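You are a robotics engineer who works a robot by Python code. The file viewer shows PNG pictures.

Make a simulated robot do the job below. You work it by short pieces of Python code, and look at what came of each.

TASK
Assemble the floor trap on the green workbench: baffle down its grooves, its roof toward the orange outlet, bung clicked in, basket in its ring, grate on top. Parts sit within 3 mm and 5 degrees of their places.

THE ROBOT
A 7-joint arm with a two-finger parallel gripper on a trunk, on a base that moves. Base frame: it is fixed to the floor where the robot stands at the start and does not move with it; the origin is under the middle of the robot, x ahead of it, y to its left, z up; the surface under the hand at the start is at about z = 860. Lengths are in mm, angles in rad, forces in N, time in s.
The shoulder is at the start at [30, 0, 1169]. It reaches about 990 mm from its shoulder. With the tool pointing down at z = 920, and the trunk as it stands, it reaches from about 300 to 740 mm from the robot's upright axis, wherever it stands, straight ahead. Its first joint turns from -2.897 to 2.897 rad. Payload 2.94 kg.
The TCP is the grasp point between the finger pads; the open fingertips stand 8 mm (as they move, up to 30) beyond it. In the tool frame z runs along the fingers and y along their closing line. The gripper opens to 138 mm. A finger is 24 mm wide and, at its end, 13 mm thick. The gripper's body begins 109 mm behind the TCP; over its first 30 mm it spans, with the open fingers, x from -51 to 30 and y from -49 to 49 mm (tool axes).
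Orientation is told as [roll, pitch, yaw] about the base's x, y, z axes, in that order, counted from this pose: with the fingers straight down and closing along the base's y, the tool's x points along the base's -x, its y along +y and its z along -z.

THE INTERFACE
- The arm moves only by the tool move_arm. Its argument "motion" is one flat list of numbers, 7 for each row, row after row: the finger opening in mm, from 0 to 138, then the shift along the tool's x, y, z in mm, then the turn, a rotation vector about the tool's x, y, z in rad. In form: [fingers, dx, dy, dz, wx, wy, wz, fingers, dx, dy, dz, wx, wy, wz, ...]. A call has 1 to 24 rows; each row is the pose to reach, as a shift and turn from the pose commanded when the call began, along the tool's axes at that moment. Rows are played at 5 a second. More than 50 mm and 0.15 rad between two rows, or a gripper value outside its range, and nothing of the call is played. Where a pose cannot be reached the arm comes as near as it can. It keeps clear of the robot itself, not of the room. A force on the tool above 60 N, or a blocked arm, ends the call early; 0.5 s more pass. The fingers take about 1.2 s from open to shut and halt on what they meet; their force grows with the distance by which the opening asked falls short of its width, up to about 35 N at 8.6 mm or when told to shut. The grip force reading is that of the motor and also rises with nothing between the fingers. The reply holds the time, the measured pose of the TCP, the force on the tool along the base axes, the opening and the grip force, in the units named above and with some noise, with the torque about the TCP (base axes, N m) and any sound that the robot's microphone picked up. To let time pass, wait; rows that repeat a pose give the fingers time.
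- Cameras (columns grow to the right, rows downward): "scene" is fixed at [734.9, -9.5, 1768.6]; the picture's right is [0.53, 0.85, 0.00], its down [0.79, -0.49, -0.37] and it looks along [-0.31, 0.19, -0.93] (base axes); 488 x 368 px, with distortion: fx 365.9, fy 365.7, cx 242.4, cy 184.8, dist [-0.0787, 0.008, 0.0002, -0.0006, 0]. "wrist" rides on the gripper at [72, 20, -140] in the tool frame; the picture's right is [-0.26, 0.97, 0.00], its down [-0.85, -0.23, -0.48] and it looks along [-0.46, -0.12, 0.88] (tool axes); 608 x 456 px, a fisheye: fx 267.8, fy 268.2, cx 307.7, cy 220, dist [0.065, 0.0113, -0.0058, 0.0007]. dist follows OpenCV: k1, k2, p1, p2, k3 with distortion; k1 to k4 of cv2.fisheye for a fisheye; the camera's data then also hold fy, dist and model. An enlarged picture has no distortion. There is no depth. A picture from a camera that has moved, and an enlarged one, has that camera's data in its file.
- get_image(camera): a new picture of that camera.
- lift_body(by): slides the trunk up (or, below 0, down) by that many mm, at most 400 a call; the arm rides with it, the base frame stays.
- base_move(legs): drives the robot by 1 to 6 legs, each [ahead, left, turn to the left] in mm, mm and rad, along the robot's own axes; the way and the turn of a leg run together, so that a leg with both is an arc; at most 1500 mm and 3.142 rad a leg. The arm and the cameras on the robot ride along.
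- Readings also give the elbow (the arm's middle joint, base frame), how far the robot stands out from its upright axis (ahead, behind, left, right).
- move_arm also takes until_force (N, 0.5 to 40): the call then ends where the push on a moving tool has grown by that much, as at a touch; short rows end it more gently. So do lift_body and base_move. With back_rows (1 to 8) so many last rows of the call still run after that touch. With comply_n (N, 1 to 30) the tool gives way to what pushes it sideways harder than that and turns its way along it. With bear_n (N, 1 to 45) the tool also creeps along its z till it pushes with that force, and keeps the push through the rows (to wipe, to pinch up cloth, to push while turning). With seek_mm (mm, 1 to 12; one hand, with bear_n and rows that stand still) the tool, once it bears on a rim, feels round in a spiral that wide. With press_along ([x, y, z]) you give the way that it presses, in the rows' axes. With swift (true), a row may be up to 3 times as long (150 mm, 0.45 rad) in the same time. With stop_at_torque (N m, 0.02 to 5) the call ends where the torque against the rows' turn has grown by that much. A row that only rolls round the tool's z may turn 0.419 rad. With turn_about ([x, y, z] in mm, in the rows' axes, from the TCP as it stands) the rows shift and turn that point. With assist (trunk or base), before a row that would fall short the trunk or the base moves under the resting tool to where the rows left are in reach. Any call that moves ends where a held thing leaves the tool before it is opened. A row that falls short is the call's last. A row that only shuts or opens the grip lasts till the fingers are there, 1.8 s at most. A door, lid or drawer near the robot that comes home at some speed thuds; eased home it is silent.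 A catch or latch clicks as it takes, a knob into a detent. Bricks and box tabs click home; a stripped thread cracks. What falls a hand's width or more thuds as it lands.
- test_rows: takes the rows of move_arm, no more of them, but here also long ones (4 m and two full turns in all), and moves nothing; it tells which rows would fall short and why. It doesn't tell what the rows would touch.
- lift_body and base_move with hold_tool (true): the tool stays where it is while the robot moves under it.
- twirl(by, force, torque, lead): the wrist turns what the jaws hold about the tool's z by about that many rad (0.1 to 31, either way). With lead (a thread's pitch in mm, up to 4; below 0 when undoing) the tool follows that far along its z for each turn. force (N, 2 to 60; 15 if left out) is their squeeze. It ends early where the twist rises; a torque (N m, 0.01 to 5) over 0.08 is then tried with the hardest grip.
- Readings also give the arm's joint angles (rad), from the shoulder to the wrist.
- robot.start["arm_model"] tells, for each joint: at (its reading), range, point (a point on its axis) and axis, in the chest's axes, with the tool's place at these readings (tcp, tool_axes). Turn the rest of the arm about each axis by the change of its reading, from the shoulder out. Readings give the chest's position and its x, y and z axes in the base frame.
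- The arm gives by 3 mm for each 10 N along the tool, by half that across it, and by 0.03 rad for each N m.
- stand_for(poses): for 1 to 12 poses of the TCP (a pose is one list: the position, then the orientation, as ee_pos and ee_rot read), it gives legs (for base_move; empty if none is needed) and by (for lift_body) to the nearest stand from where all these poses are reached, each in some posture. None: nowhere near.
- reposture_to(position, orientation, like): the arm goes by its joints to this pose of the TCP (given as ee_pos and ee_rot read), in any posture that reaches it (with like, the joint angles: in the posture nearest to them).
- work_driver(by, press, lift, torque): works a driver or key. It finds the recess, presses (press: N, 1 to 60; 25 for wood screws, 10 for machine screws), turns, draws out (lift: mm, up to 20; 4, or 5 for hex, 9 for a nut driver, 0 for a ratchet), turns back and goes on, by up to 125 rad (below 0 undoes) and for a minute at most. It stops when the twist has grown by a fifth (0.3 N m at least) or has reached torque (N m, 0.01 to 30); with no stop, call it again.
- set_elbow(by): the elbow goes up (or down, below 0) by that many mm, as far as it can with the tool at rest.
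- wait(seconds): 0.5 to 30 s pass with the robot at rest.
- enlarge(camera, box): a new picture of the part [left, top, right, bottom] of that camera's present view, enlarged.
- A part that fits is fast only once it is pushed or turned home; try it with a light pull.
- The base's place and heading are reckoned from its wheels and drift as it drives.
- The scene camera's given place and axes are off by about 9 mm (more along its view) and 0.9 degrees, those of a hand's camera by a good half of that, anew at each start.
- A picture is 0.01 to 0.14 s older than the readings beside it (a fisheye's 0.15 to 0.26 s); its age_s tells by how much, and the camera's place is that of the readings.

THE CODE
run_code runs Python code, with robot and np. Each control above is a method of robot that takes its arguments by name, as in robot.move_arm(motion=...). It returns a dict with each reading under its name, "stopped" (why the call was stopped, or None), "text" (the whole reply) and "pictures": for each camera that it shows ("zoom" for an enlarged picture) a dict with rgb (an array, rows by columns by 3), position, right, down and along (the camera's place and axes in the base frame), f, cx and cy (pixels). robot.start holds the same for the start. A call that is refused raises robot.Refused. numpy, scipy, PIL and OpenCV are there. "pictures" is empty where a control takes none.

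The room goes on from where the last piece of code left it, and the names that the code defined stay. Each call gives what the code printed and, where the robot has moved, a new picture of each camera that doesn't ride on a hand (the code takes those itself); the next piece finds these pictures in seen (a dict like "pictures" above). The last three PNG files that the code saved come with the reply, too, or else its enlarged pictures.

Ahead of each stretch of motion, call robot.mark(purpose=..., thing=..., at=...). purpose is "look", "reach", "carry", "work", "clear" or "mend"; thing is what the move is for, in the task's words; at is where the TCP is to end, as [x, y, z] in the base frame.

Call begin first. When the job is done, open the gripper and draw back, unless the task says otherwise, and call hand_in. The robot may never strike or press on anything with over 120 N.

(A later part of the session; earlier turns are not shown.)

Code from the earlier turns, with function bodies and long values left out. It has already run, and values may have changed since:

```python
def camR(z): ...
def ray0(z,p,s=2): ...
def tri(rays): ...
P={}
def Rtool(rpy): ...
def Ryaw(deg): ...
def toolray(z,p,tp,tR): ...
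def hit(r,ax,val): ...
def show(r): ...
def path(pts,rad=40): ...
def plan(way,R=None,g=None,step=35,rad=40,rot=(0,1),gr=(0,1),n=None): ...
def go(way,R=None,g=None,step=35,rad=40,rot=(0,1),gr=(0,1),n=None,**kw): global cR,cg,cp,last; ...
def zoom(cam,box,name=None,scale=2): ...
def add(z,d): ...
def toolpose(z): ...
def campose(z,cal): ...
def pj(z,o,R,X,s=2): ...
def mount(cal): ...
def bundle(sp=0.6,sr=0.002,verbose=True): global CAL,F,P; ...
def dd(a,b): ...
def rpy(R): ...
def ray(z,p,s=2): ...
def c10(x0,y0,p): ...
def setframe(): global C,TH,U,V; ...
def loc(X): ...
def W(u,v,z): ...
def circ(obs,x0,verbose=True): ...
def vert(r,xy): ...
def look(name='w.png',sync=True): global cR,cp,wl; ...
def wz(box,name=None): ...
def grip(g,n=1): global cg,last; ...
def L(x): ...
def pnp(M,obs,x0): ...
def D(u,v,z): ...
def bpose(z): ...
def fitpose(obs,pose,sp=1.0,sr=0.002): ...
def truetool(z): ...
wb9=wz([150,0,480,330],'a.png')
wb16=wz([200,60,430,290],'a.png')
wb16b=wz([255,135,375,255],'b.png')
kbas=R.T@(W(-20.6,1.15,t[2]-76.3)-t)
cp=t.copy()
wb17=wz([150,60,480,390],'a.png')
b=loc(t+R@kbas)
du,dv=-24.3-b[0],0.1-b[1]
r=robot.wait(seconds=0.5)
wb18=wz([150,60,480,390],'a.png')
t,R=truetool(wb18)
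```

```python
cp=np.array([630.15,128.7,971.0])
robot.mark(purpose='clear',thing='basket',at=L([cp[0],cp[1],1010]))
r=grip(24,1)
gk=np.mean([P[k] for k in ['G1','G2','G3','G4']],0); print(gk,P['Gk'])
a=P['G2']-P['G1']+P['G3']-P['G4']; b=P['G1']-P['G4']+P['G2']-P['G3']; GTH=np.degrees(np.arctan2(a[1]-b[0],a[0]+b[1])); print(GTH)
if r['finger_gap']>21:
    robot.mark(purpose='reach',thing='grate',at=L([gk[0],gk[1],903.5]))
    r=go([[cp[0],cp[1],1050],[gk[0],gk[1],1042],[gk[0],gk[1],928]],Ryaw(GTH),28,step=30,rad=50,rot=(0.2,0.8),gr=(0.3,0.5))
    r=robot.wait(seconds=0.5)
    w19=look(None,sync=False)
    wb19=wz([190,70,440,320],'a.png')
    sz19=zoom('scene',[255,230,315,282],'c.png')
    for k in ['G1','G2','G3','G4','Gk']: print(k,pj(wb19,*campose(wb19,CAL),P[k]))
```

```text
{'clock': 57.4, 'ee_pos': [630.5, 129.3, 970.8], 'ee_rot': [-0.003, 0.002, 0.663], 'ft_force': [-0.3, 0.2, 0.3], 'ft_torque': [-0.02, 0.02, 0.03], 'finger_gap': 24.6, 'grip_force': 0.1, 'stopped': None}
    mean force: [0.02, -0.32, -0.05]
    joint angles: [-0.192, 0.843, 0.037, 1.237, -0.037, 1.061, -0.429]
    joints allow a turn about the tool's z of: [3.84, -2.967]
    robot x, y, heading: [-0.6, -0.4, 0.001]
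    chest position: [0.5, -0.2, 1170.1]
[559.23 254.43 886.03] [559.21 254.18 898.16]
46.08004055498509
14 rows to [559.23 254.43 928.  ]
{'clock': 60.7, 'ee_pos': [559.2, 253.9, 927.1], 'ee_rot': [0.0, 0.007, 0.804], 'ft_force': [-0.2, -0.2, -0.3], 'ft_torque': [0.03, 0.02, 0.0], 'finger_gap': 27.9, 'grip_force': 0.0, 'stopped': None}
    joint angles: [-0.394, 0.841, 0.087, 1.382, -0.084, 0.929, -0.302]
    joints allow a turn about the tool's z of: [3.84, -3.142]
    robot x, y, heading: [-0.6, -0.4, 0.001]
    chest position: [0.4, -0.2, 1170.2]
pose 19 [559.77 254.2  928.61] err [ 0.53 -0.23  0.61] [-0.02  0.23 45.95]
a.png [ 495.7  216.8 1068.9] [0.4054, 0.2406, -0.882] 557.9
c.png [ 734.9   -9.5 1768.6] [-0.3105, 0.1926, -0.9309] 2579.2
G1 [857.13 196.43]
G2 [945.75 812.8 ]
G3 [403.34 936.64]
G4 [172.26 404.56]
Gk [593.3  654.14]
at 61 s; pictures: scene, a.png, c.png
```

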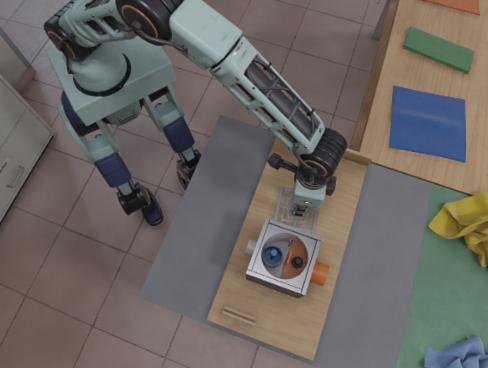

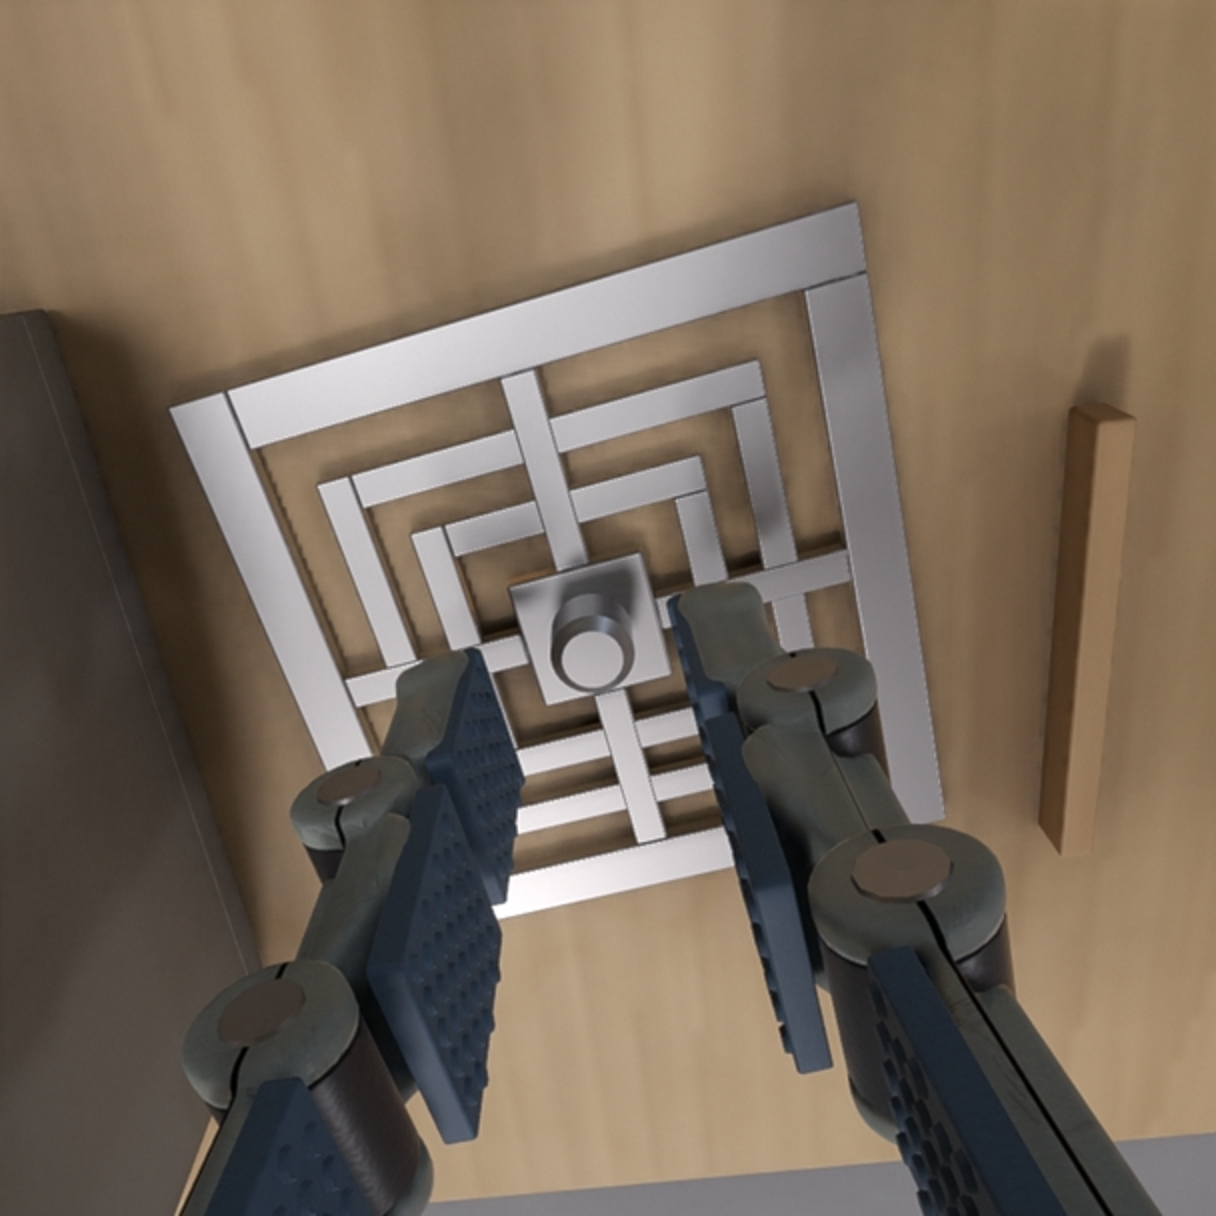

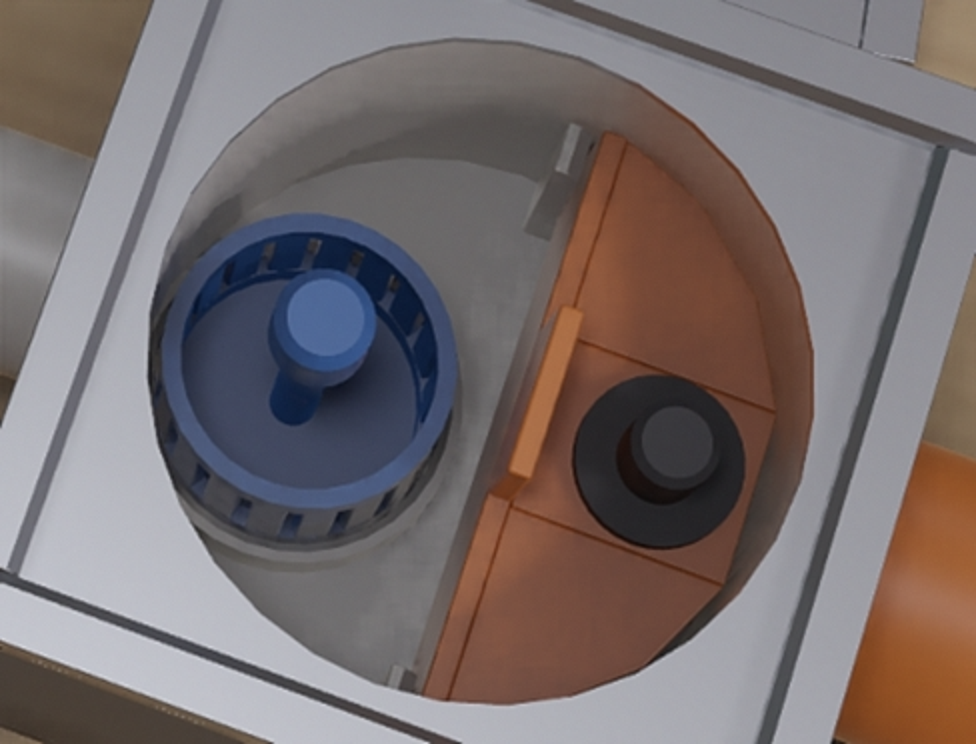

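```python
print('basket knob',loc(hit(ray(sz19,(325,317)),2,974)),'bung knob',loc(hit(ray(sz19,(675,443)),2,969.8)))
circ([(sz19,[(162,358),(458,362),(310,212),(308,507),(205,462),(412,258)])],[630,128,938,24])
fitpose([(wb19,{'G1':(857,202),'G2':(945,817),'G4':(169,408),'Gk':(591,659),'r1':(1135,417)})],19)
t,R=truetool(wb19); print('tool',t,'grate in tool',R.T@(gk-t))
cp=t.copy()
r=go([[gk[0],gk[1],920],[gk[0],gk[1],903.0]],None,24,step=5,rad=4,until_force=4)
w20=look(None,sync=False)
wb20=wz([170,50,460,340],'a.png')
for k in ['G1','G2','G3','G4','Gk']: print(k,pj(wb20,*campose(wb20,CAL),P[k]))
```

```text
basket knob [-24.72   0.36 974.  ] bung knob [ 32.55   1.33 969.8 ]
circle [629.98 128.5  938.  ] loc [-24.79   0.44 938.  ] r 23.97 rms 0.11
fitpose [ 0.21 -0.64  0.35] [ 0.03  0.03 -0.01] 1.5162727850533884
tool [559.21 254.21 927.96] grate in tool [-0.36  0.13 41.94]
7 rows to [559.23 254.43 903.  ]
{'clock': 62.8, 'ee_pos': [559.4, 254.0, 903.9], 'ee_rot': [0.001, 0.006, 0.801], 'ft_force': [0.5, 0.1, 0.5], 'ft_torque': [0.02, 0.01, 0.0], 'finger_gap': 25.0, 'grip_force': 0.0, 'stopped': None}
    joint angles: [-0.393, 0.88, 0.084, 1.389, -0.087, 0.881, -0.3]
    joints allow a turn about the tool's z of: [3.84, -3.142]
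    robot x, y, heading: [-0.6, -0.4, 0.001]
    chest position: [0.5, -0.2, 1170.2]
pose 20 [559.62 252.84 902.9 ] err [ 0.39 -1.59 -0.1 ] [-0.04  0.25 46.04]
a.png [ 495.6  215.4 1043.2] [0.4051, 0.2409, -0.882] 455.9
G1 [853.17 295.84]
G2 [921.6  855.78]
G3 [426.72 962.54]
G4 [208.22 488.2 ]
Gk [601.23 719.63]
at 63 s; pictures: scene, a.png
```

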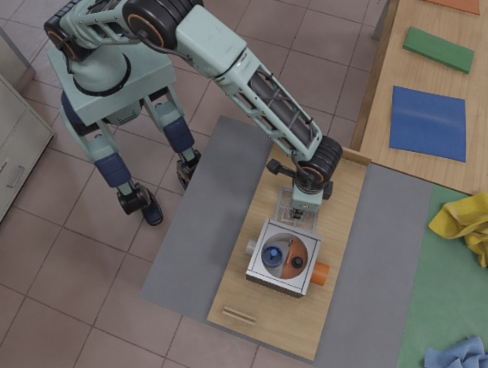

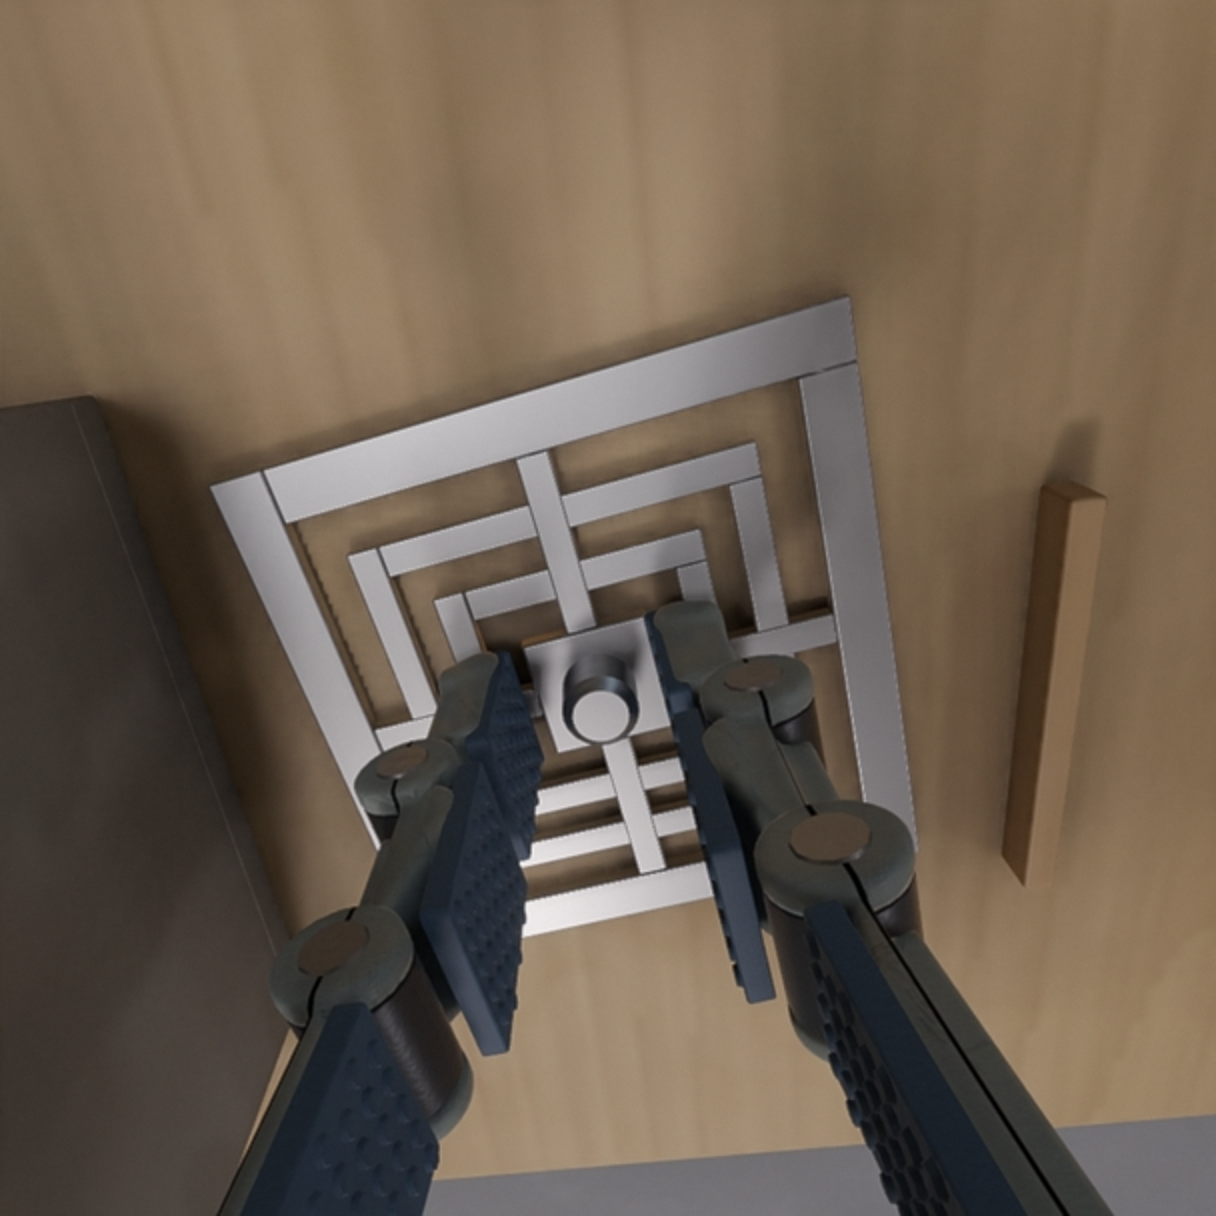

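```python
r=grip(0,2)
w21=look(None,sync=False); wb21=wz([170,50,460,340],'b.png')
if 11<r['finger_gap']<16:
    robot.mark(purpose='carry',thing='grate',at=L(W(0,0,1003)))
    r=go([[cp[0],cp[1],1052],W(0,0,1052),W(0,0,1017)],Ryaw(TH),0,step=24,rad=42,rot=(0.4,0.9))
    r=robot.wait(seconds=0.5); show(r)
    w22=look(None,sync=False)
    wb22=wz([160,45,465,350],'a.png')
    sz22=zoom('scene',[240,215,332,300],'c.png')
    for k in ['T1','T2','T3','T4']: print(k,pj(wb22,*campose(wb22,CAL),P[k]))
```

```text
{'clock': 63.7, 'ee_pos': [560.9, 254.3, 901.0], 'ee_rot': [0.0, 0.007, 0.805], 'ft_force': [0.7, 0.3, -0.1], 'ft_torque': [0.03, 0.03, -0.01], 'finger_gap': 14.2, 'grip_force': 34.9, 'stopped': None}
    mean force: [-0.24, 0.25, 0.69]
    joint angles: [-0.394, 0.881, 0.086, 1.388, -0.087, 0.883, -0.3]
    joints allow a turn about the tool's z of: [3.84, -3.142]
    robot x, y, heading: [-0.6, -0.4, 0.001]
    chest position: [0.5, -0.2, 1170.1]
pose 21 [559.99 253.49 902.5 ] err [ 0.76 -0.95 -0.5 ] [-0.01  0.32 45.98]
b.png [ 496.1  216.2 1042.9] [0.4042, 0.2399, -0.8826] 455.9
17 rows to [ 649.77  143.44 1017.  ]
{'clock': 67.7, 'ee_pos': [651.5, 142.2, 1014.8], 'ee_rot': [-0.006, -0.003, 0.665], 'ft_force': [0.5, -0.7, -2.7], 'ft_torque': [0.05, 0.01, 0.0], 'finger_gap': 14.2, 'grip_force': 34.4, 'stopped': None}
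    joint angles: [-0.197, 0.864, 0.058, 1.063, -0.049, 1.211, -0.414]
    joints allow a turn about the tool's z of: [3.84, -2.793]
    robot x, y, heading: [-0.6, -0.4, 0.001]
    chest position: [0.7, -0.2, 1170.1]
{'clock': 68.2, 'ee_pos': [651.5, 142.2, 1014.8], 'ee_rot': [-0.006, -0.003, 0.665], 'ft_force': [0.4, 1.0, -2.7], 'ft_torque': [0.0, -0.01, 0.01], 'finger_gap': 14.2, 'grip_force': 34.7, 'stopped': None}
    mean force: [0.13, -0.01, -2.68]
    joint angles: [-0.197, 0.864, 0.058, 1.063, -0.049, 1.211, -0.412]
    robot x, y, heading: [-0.6, -0.4, 0.001]
    chest position: [0.7, -0.2, 1170.1]
pose 22 [ 652.    141.97 1016.17] err [ 2.23 -1.47 -0.83] [-0.24 -0.23 38.1 ]
a.png [ 582.2  113.4 1155.8] [0.4421, 0.1847, -0.8777] 425.7
c.png [ 734.9   -9.5 1768.6] [-0.3105, 0.1926, -0.9309] 1576.3
T1 [896.62 200.36]
T2 [952.49 824.14]
T3 [431.38 934.58]
T4 [183.87 420.48]
at 68 s; pictures: scene, b.png, a.png, c.png
```

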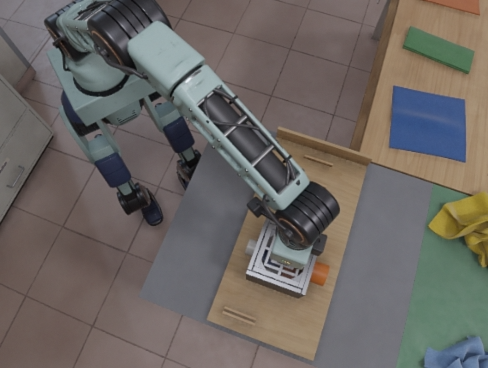

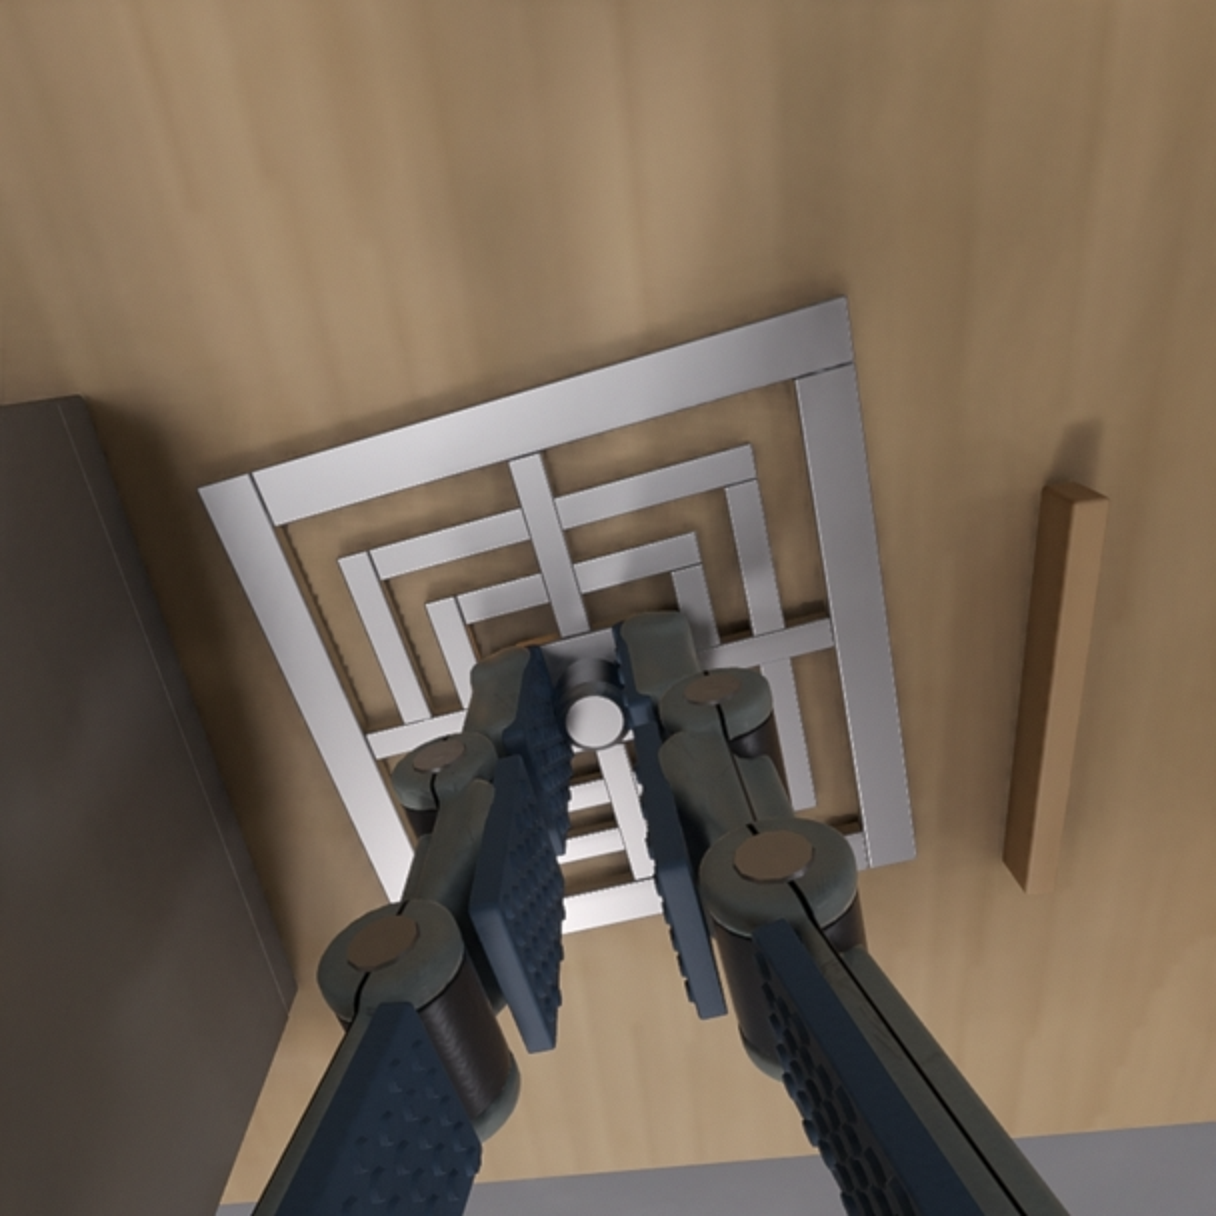

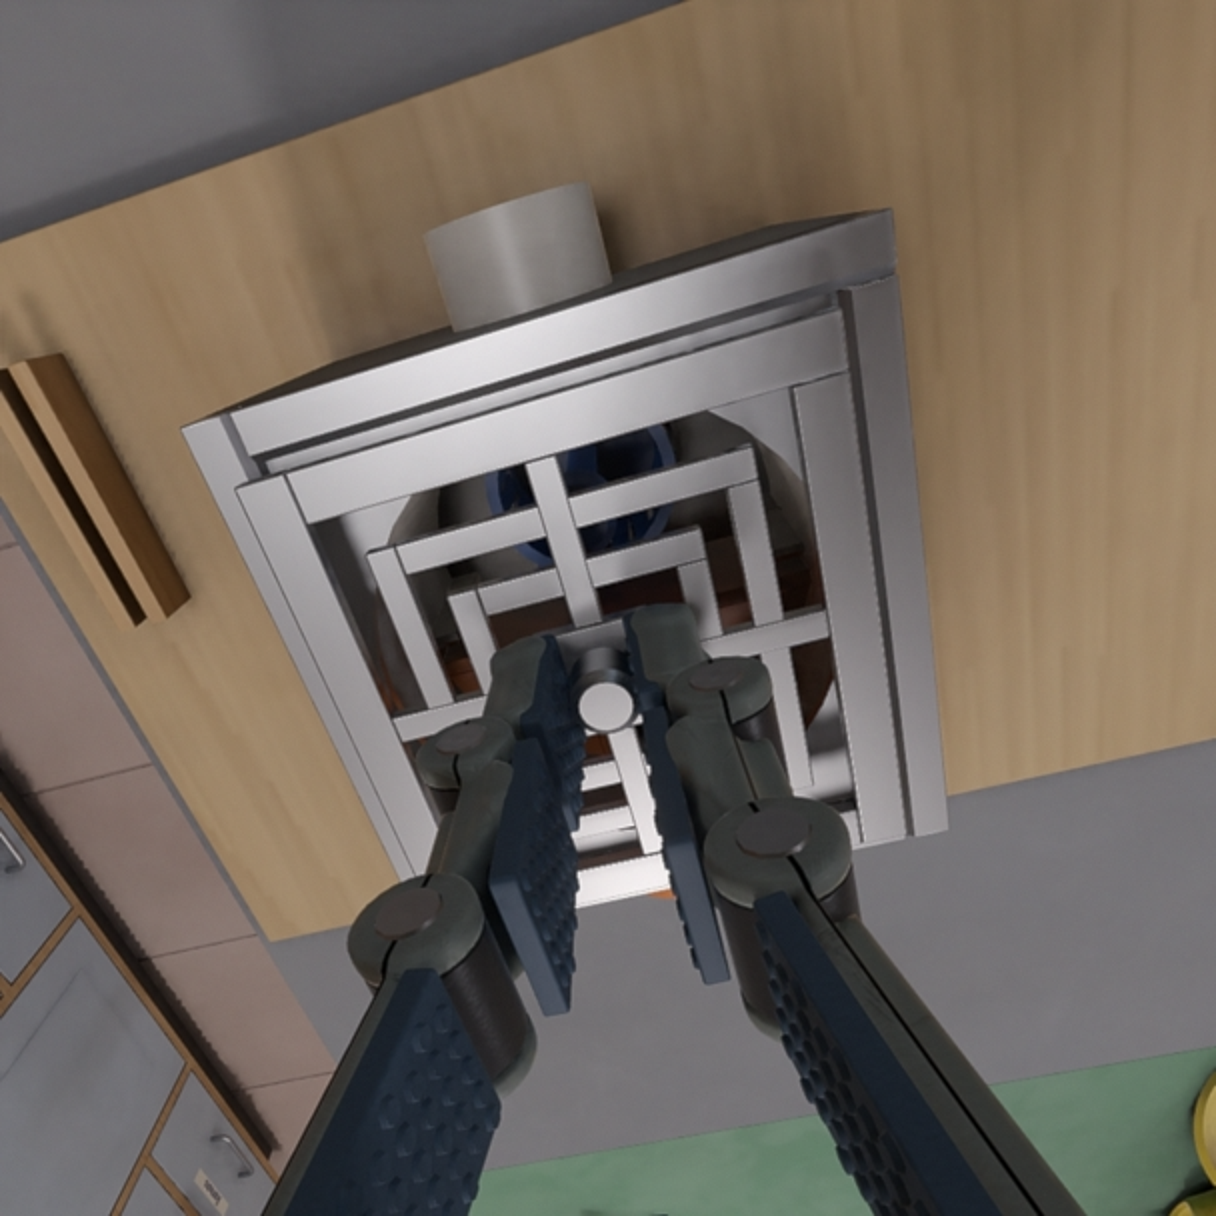

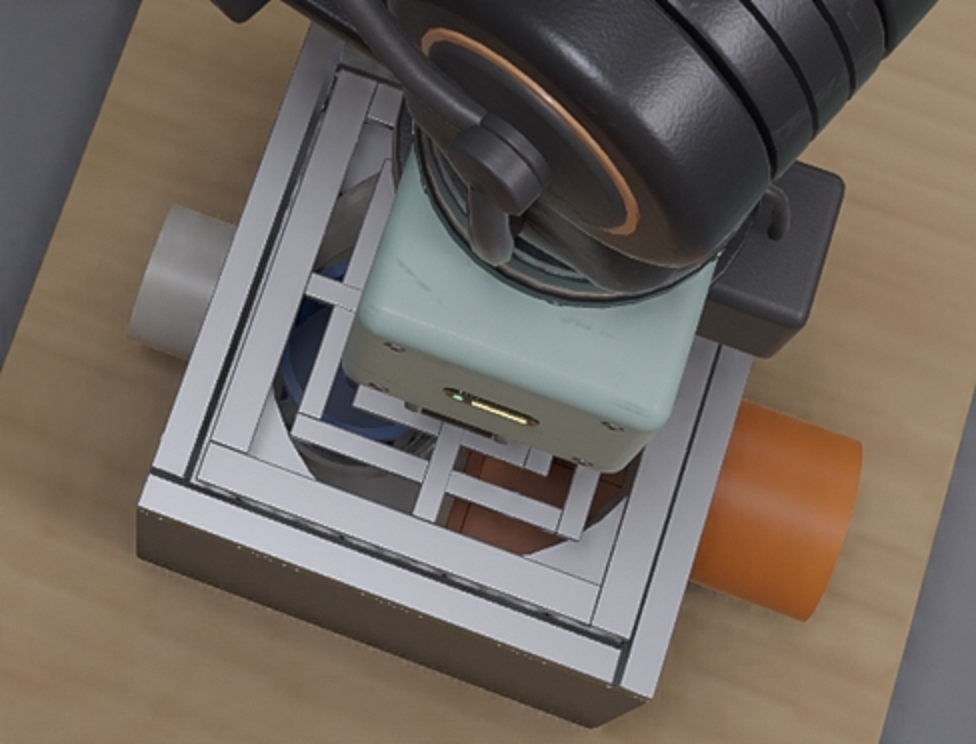

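```python
fitpose([(wb22,{'T1':(893,208),'T2':(948,829),'T4':(180,428)})],22)
h=54.65
GM={'G1':np.array([-h,h,0]),'G2':np.array([h,h,0]),'G3':np.array([h,-h,0]),'G4':np.array([-h,-h,0]),'Gk':np.array([0,0,12.1])}
xg=pnp(GM,[(wb22,{'G1':(840,309),'G2':(906,835),'G4':(235,488),'Gk':(606,705)})],[0,0,1000])
xg2=pnp(GM,[(wb22,{'G1':(840,309),'G2':(906,835),'G4':(235,488),'Gk':(606,705)}),(sz22,{'G1':(338,71),'G4':(196,477),'G3':(629,637)})],[0,0,1000])
t,R=truetool(wb22); print(loc(t),np.degrees(rpy(R)))
for p in [(216,496),(745,320),(813,820)]: print('recess',loc(hit(ray(wb9,p),2,982.3)))
```

```text
fitpose [ 0.56 -1.16 -0.11] [0.02 0.05 0.  ] 1.1174407120049636
pnp [  0.56  -1.6  999.31] [-0.59 -1.18 -0.06] rms 0.35
pnp [  0.38  -1.41 999.81] [-1.25 -1.53 -0.09] rms 1.16
[  -0.04   -1.57 1015.69] [-0.19 -0.22 38.13]
recess [-56.01 -56.41 982.3 ]
recess [-55.82  55.94 982.3 ]
recess [ 54.15  56.25 982.3 ]
at 68 s; pictures: none, as the robot has not moved
```

```python
cp=t.copy(); cpg=cp+D(-0.5,1.5,0)
r=go([cp+D(-0.5,1.5,-3),cp+D(-0.5,1.5,-19)],None,0,step=3,rad=2,until_force=7)
r=robot.wait(seconds=0.5); show(r)
w23=look(None,sync=False)
wb23=wz([160,45,465,350],'a.png')
sz23=zoom('scene',[240,215,332,300],'c.png')
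for k in ['T1','T2','T3','T4']: print(k,pj(wb23,*campose(wb23,CAL),P[k]))
```

```text
9 rows to [649.39 143.05 996.69]
{'clock': 70.6, 'ee_pos': [648.8, 142.9, 1001.0], 'ee_rot': [-0.004, -0.003, 0.665], 'ft_force': [0.2, -0.6, 0.4], 'ft_torque': [0.04, 0.04, 0.01], 'finger_gap': 14.2, 'grip_force': 35.2, 'stopped': "stopped in row 9: the force on the tool changed by as much as was asked; the commanded pose now lies on the row's line, as far along as the tool got"}
    joint angles: [-0.199, 0.873, 0.058, 1.089, -0.049, 1.178, -0.41]
    joints allow a turn about the tool's z of: [3.84, -2.967]
    robot x, y, heading: [-0.6, -0.4, 0.001]
    chest position: [0.5, -0.2, 1170.1]
    stopped in row 9: the force on the tool changed by as much as was asked; the commanded pose now lies on the row's line, as far along as the tool got
{'clock': 71.1, 'ee_pos': [648.8, 142.9, 1001.0], 'ee_rot': [-0.004, -0.003, 0.665], 'ft_force': [0.3, -0.7, 0.2], 'ft_torque': [0.02, -0.01, -0.01], 'finger_gap': 14.2, 'grip_force': 34.6, 'stopped': None}
    mean force: [0.14, -0.34, 0.14]
    joint angles: [-0.199, 0.873, 0.058, 1.089, -0.049, 1.178, -0.41]
    robot x, y, heading: [-0.6, -0.4, 0.001]
    chest position: [0.5, -0.2, 1170.2]
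pose 23 [ 648.05  143.85 1001.96] err [-0.75  0.95  0.96] [-0.23 -0.3  38.06]
a.png [ 578.1  115.2 1141.5] [0.4431, 0.1852, -0.8771] 425.7
c.png [ 734.9   -9.5 1768.6] [-0.3105, 0.1926, -0.9309] 1576.3
T1 [901.17 217.44]
T2 [959.09 871.71]
T3 [410.   984.42]
T4 [134.3  452.86]
at 71 s; pictures: scene, a.png, c.png
```

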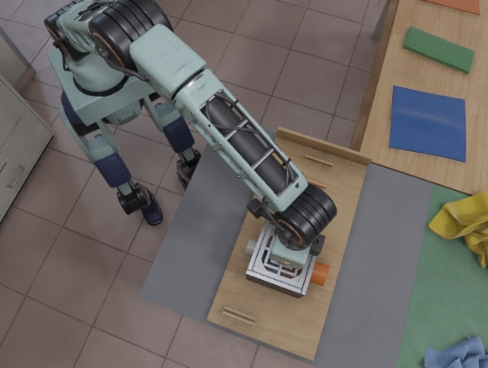

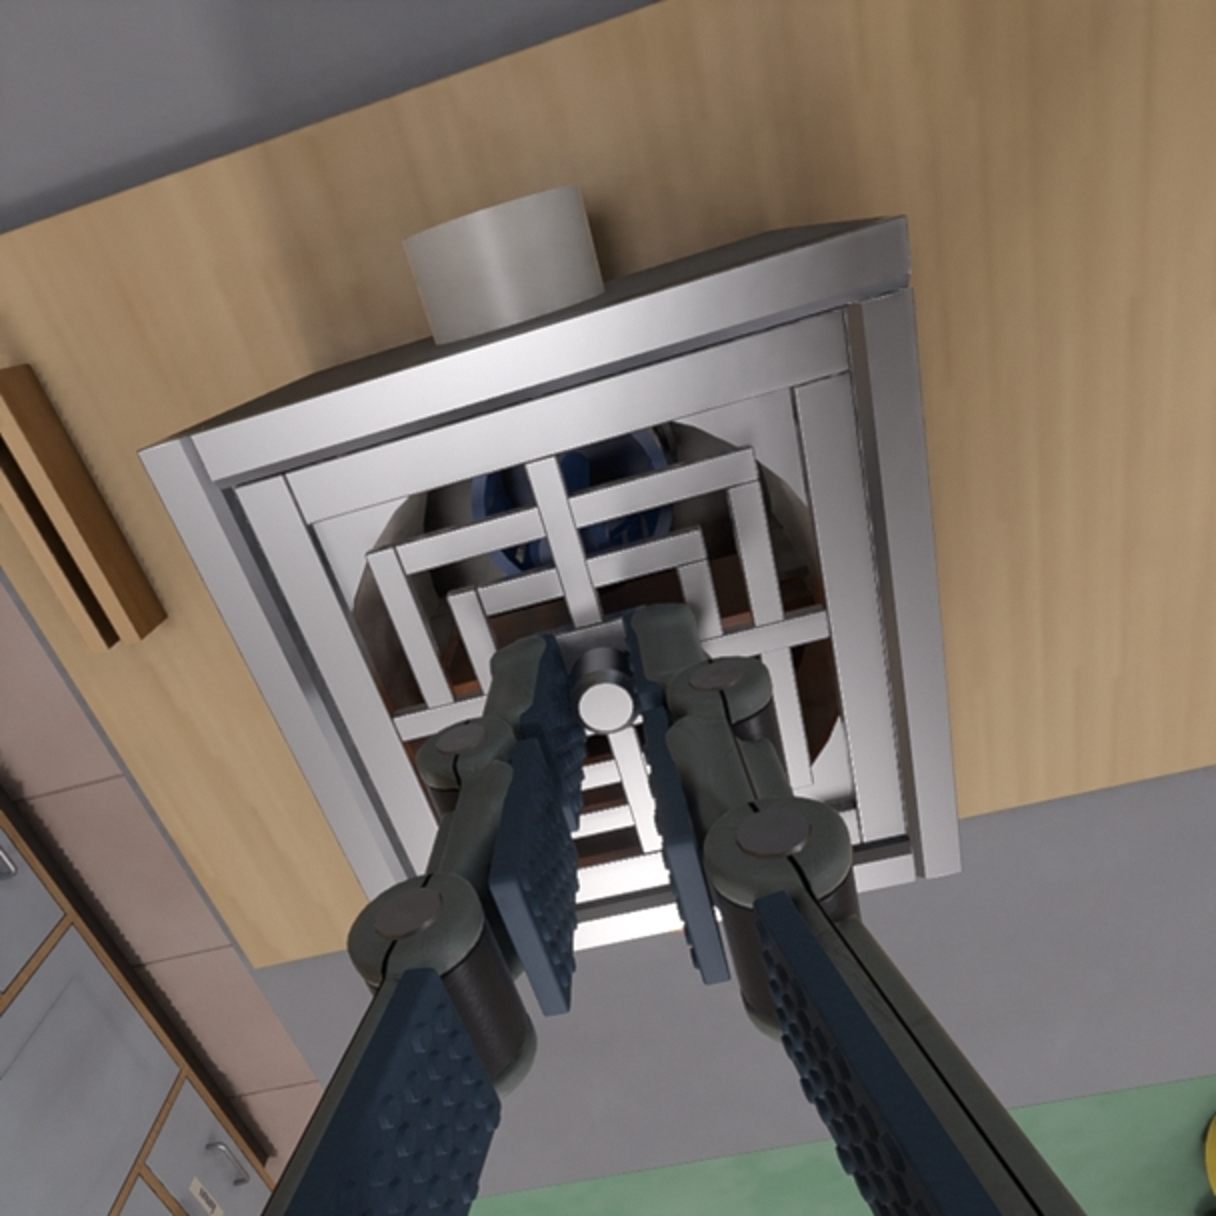

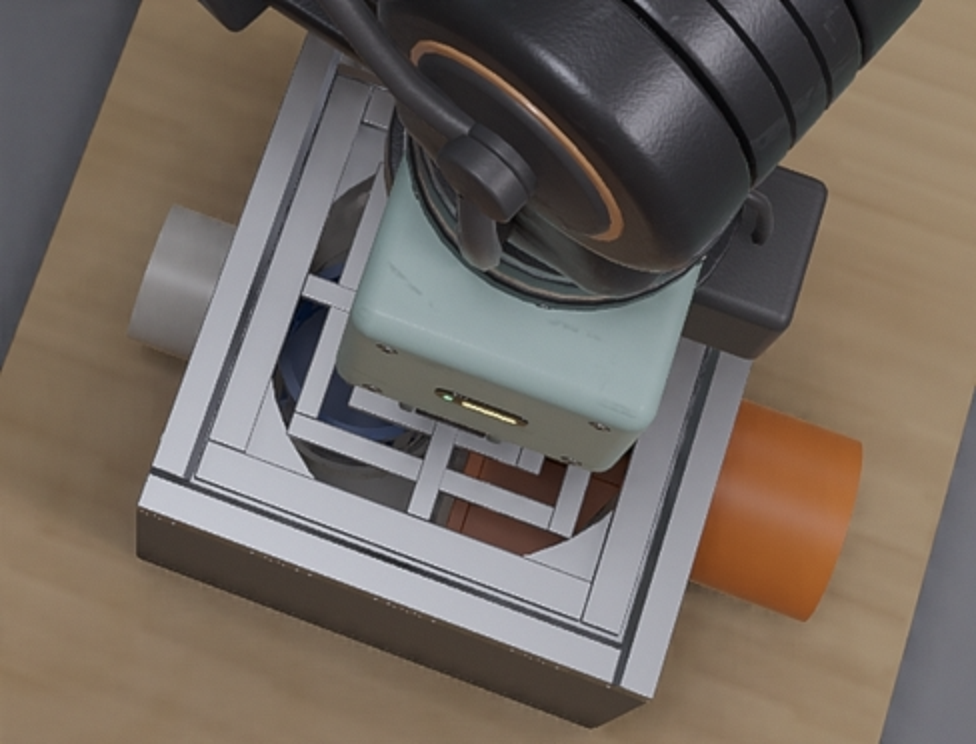

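```python
cp=np.array([649.4,143.05,1001.5])
robot.mark(purpose='clear',thing='grate',at=[540,100,1140])
r=grip(28,1)
if r['finger_gap']>22:
    r=go([[cp[0],cp[1],1075],[540,100,1140]],None,100,step=34,rad=50,gr=(0.2,1))
    r=robot.wait(seconds=0.5)
    w24=look('w.png',sync=False)
    sz24=zoom('scene',[240,215,332,300],'c.png')
```

```text
{'clock': 71.6, 'ee_pos': [649.0, 143.5, 1002.1], 'ee_rot': [-0.006, -0.002, 0.665], 'ft_force': [0.7, -0.3, 2.5], 'ft_torque': [0.0, 0.0, -0.04], 'finger_gap': 27.9, 'grip_force': 0.1, 'stopped': None}
    mean force: [0.3, -0.62, 1.31]
    joint angles: [-0.201, 0.874, 0.056, 1.082, -0.051, 1.183, -0.408]
    joints allow a turn about the tool's z of: [3.84, -2.967]
    robot x, y, heading: [-0.6, -0.4, 0.001]
    chest position: [0.4, -0.4, 1170.2]
8 rows to [ 540.  100. 1140.]
{'clock': 73.7, 'ee_pos': [539.0, 100.6, 1142.4], 'ee_rot': [-0.001, -0.002, 0.666], 'ft_force': [0.0, 0.0, -0.6], 'ft_torque': [0.03, -0.03, 0.02], 'finger_gap': 100.1, 'grip_force': 0.0, 'stopped': None}
    joint angles: [-0.147, 0.405, 0.068, 1.471, -0.03, 1.264, -0.449]
    joints allow a turn about the tool's z of: [3.665, -3.316]
    robot x, y, heading: [-0.6, -0.4, 0.001]
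    chest position: [0.6, -0.1, 1170.1]
pose 24 [ 537.04   99.37 1143.05] err [-2.96 -0.63  3.05] [-0.15  0.   38.07]
c.png [ 734.9   -9.5 1768.6] [-0.3105, 0.1926, -0.9309] 1576.3
at 74 s; pictures: scene, w.png, c.png
```

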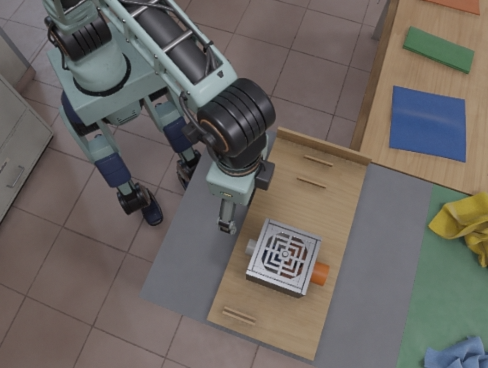

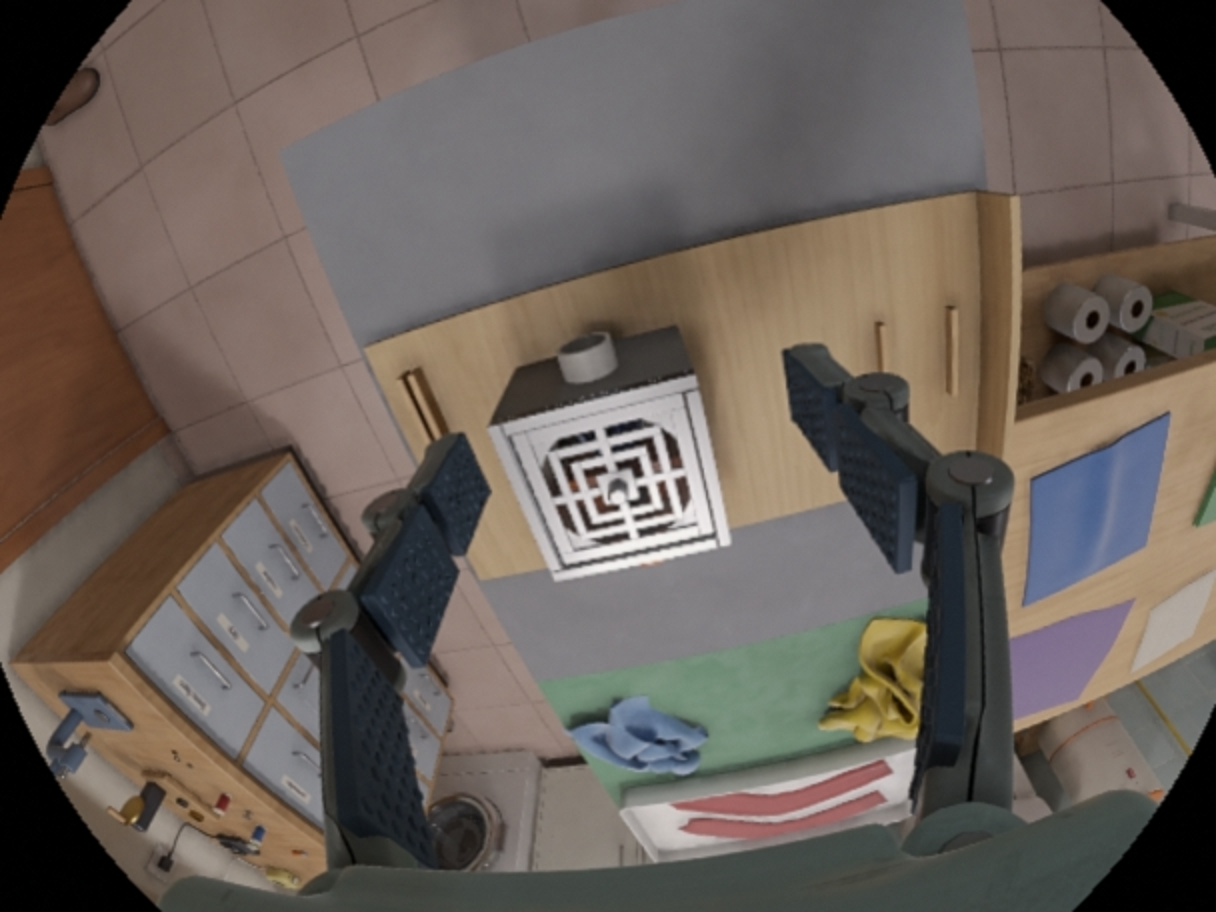

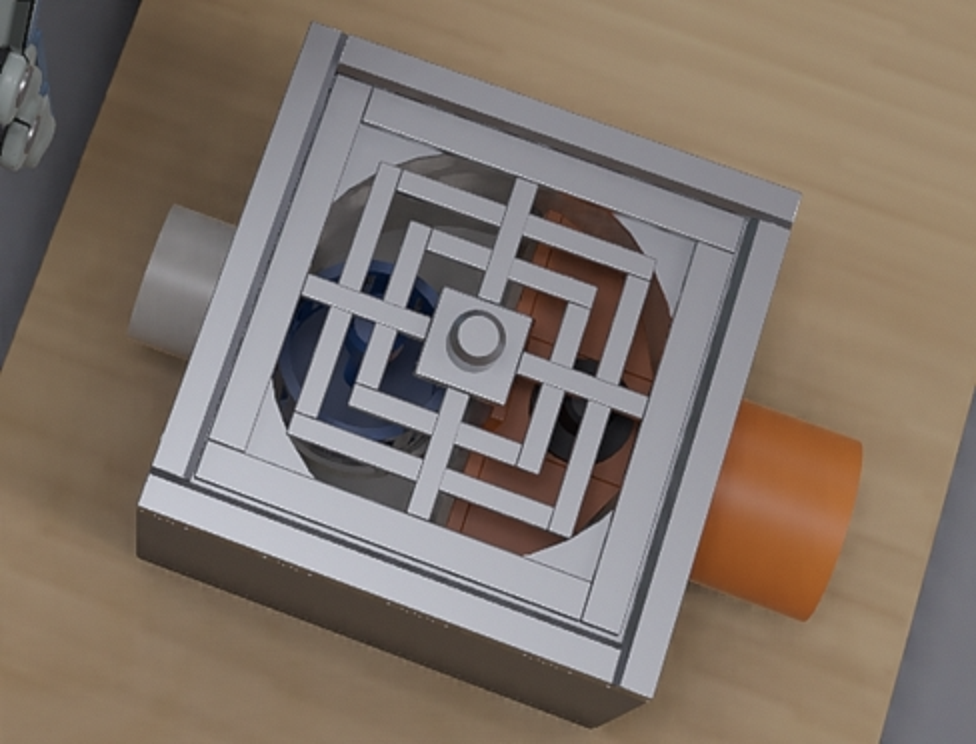

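```python
fitpose([(wb23,{'T1':(906,215),'T2':(961,870),'T4':(137,452)})],23)
xg=pnp(GM,[(sz24,{'G1':(336,74),'G2':(745,219),'G3':(618,633),'G4':(195,472),'Gk':(478,335)}),(wb23,{'G1':(840,309),'G2':(906,835),'G4':(235,488),'Gk':(606,705)})],[0,0,986])
wb24=wz([230,155,380,305],'a.png')
```

```text
fitpose [-0.57  0.13  0.1 ] [-0.04  0.    0.01] 0.8267441655000312
pnp [ -0.55   0.93 986.1 ] [-1.32 -1.37 -0.31] rms 1.28
a.png [ 467.8   71.  1283. ] [0.4386, 0.1834, -0.8798] 1032.5
at 74 s; pictures: a.png
```

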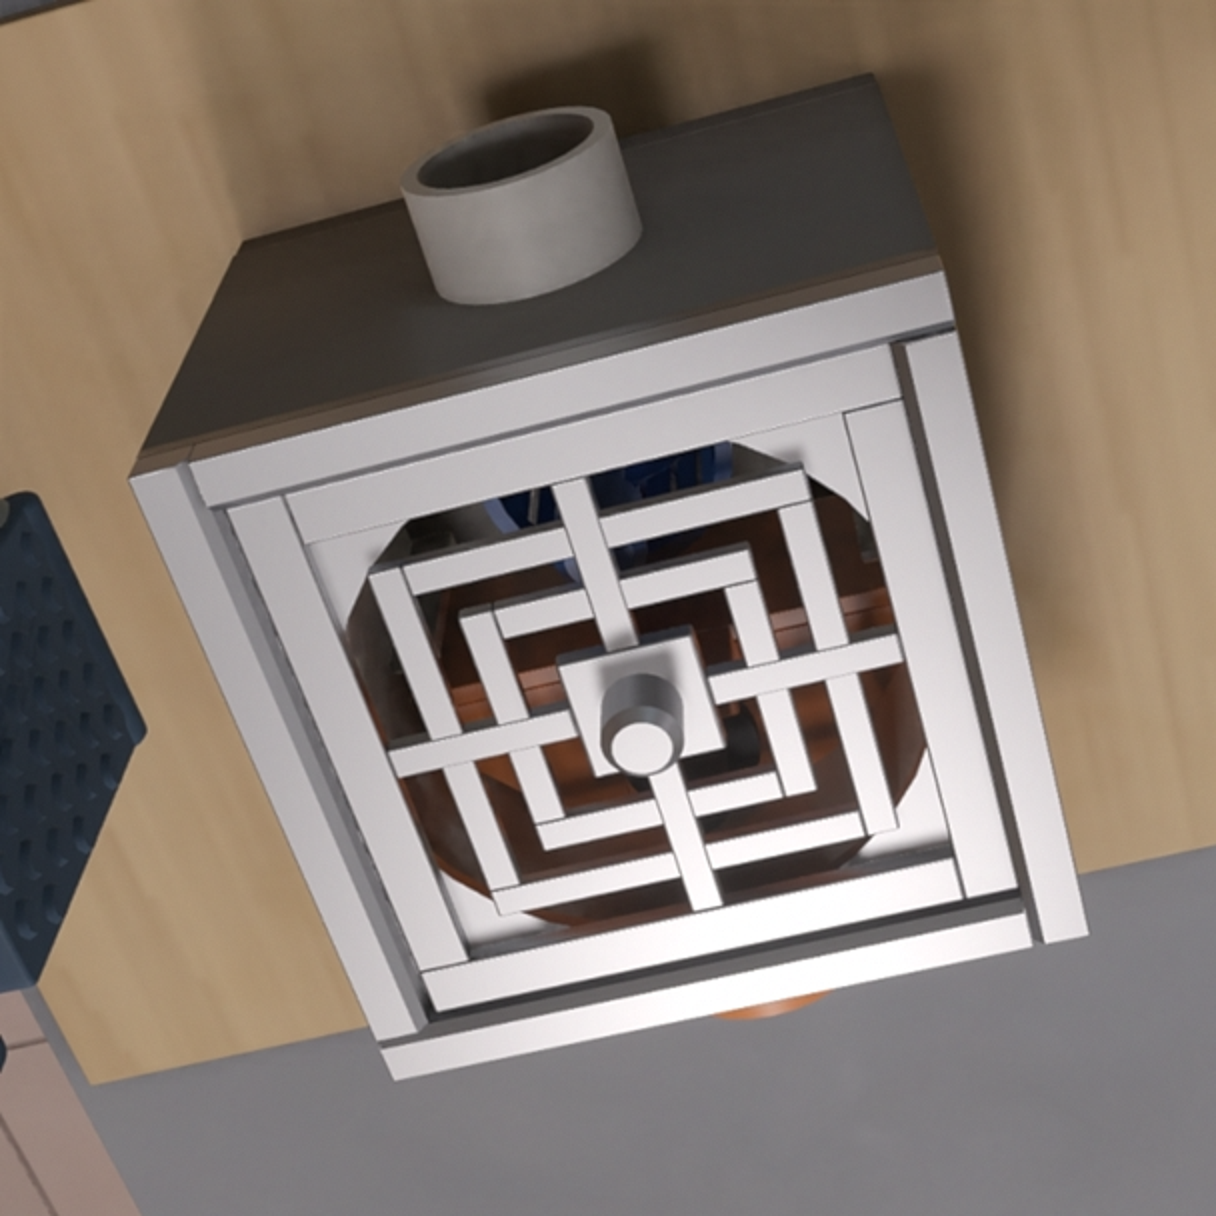

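```python
fitpose([(wb24,{'T1':(945,270),'T2':(1090,935),'T3':(396,1080),'T4':(129,478)})],24)
for k,a,b in [('G1',(336,74),(889,343)),('G2',(745,219),(1017,888)),('G3',(618,633),(437,1012)),('G4',(195,472),(227,510)),('Gk',(478,335),(643,747)),('T1',(311,22),(945,270)),('T2',(801,193),(1090,935)),('T3',(654,697),(396,1080)),('T4',(139,505),(129,478))]:
    x,e=tri([ray(sz24,a),ray(wb24,b)]); print(k,loc(x),np.round(e,2))
```

```text
fitpose [0.46 0.23 1.21] [-0.    0.04 -0.01] 0.9776560009790956
G1 [-55.44  55.29 986.42] [0.1 0.1]
G2 [ 54.41  55.1  985.78] [0.17 0.17]
G3 [ 53.69 -53.64 986.61] [0.1 0.1]
G4 [-55.65 -53.07 987.59] [0.27 0.27]
Gk [ -0.75   0.99 998.1 ] [0.21 0.21]
T1 [-65.89  65.78 988.56] [0.03 0.03]
T2 [ 65.58  65.64 989.  ] [0.06 0.06]
T3 [ 65.8  -65.33 988.76] [0.26 0.26]
T4 [-65.82 -65.5  989.01] [0.25 0.25]
at 74 s; pictures: none, as the robot has not moved
```

Request:
hand_in()

```text
Handed in.
```

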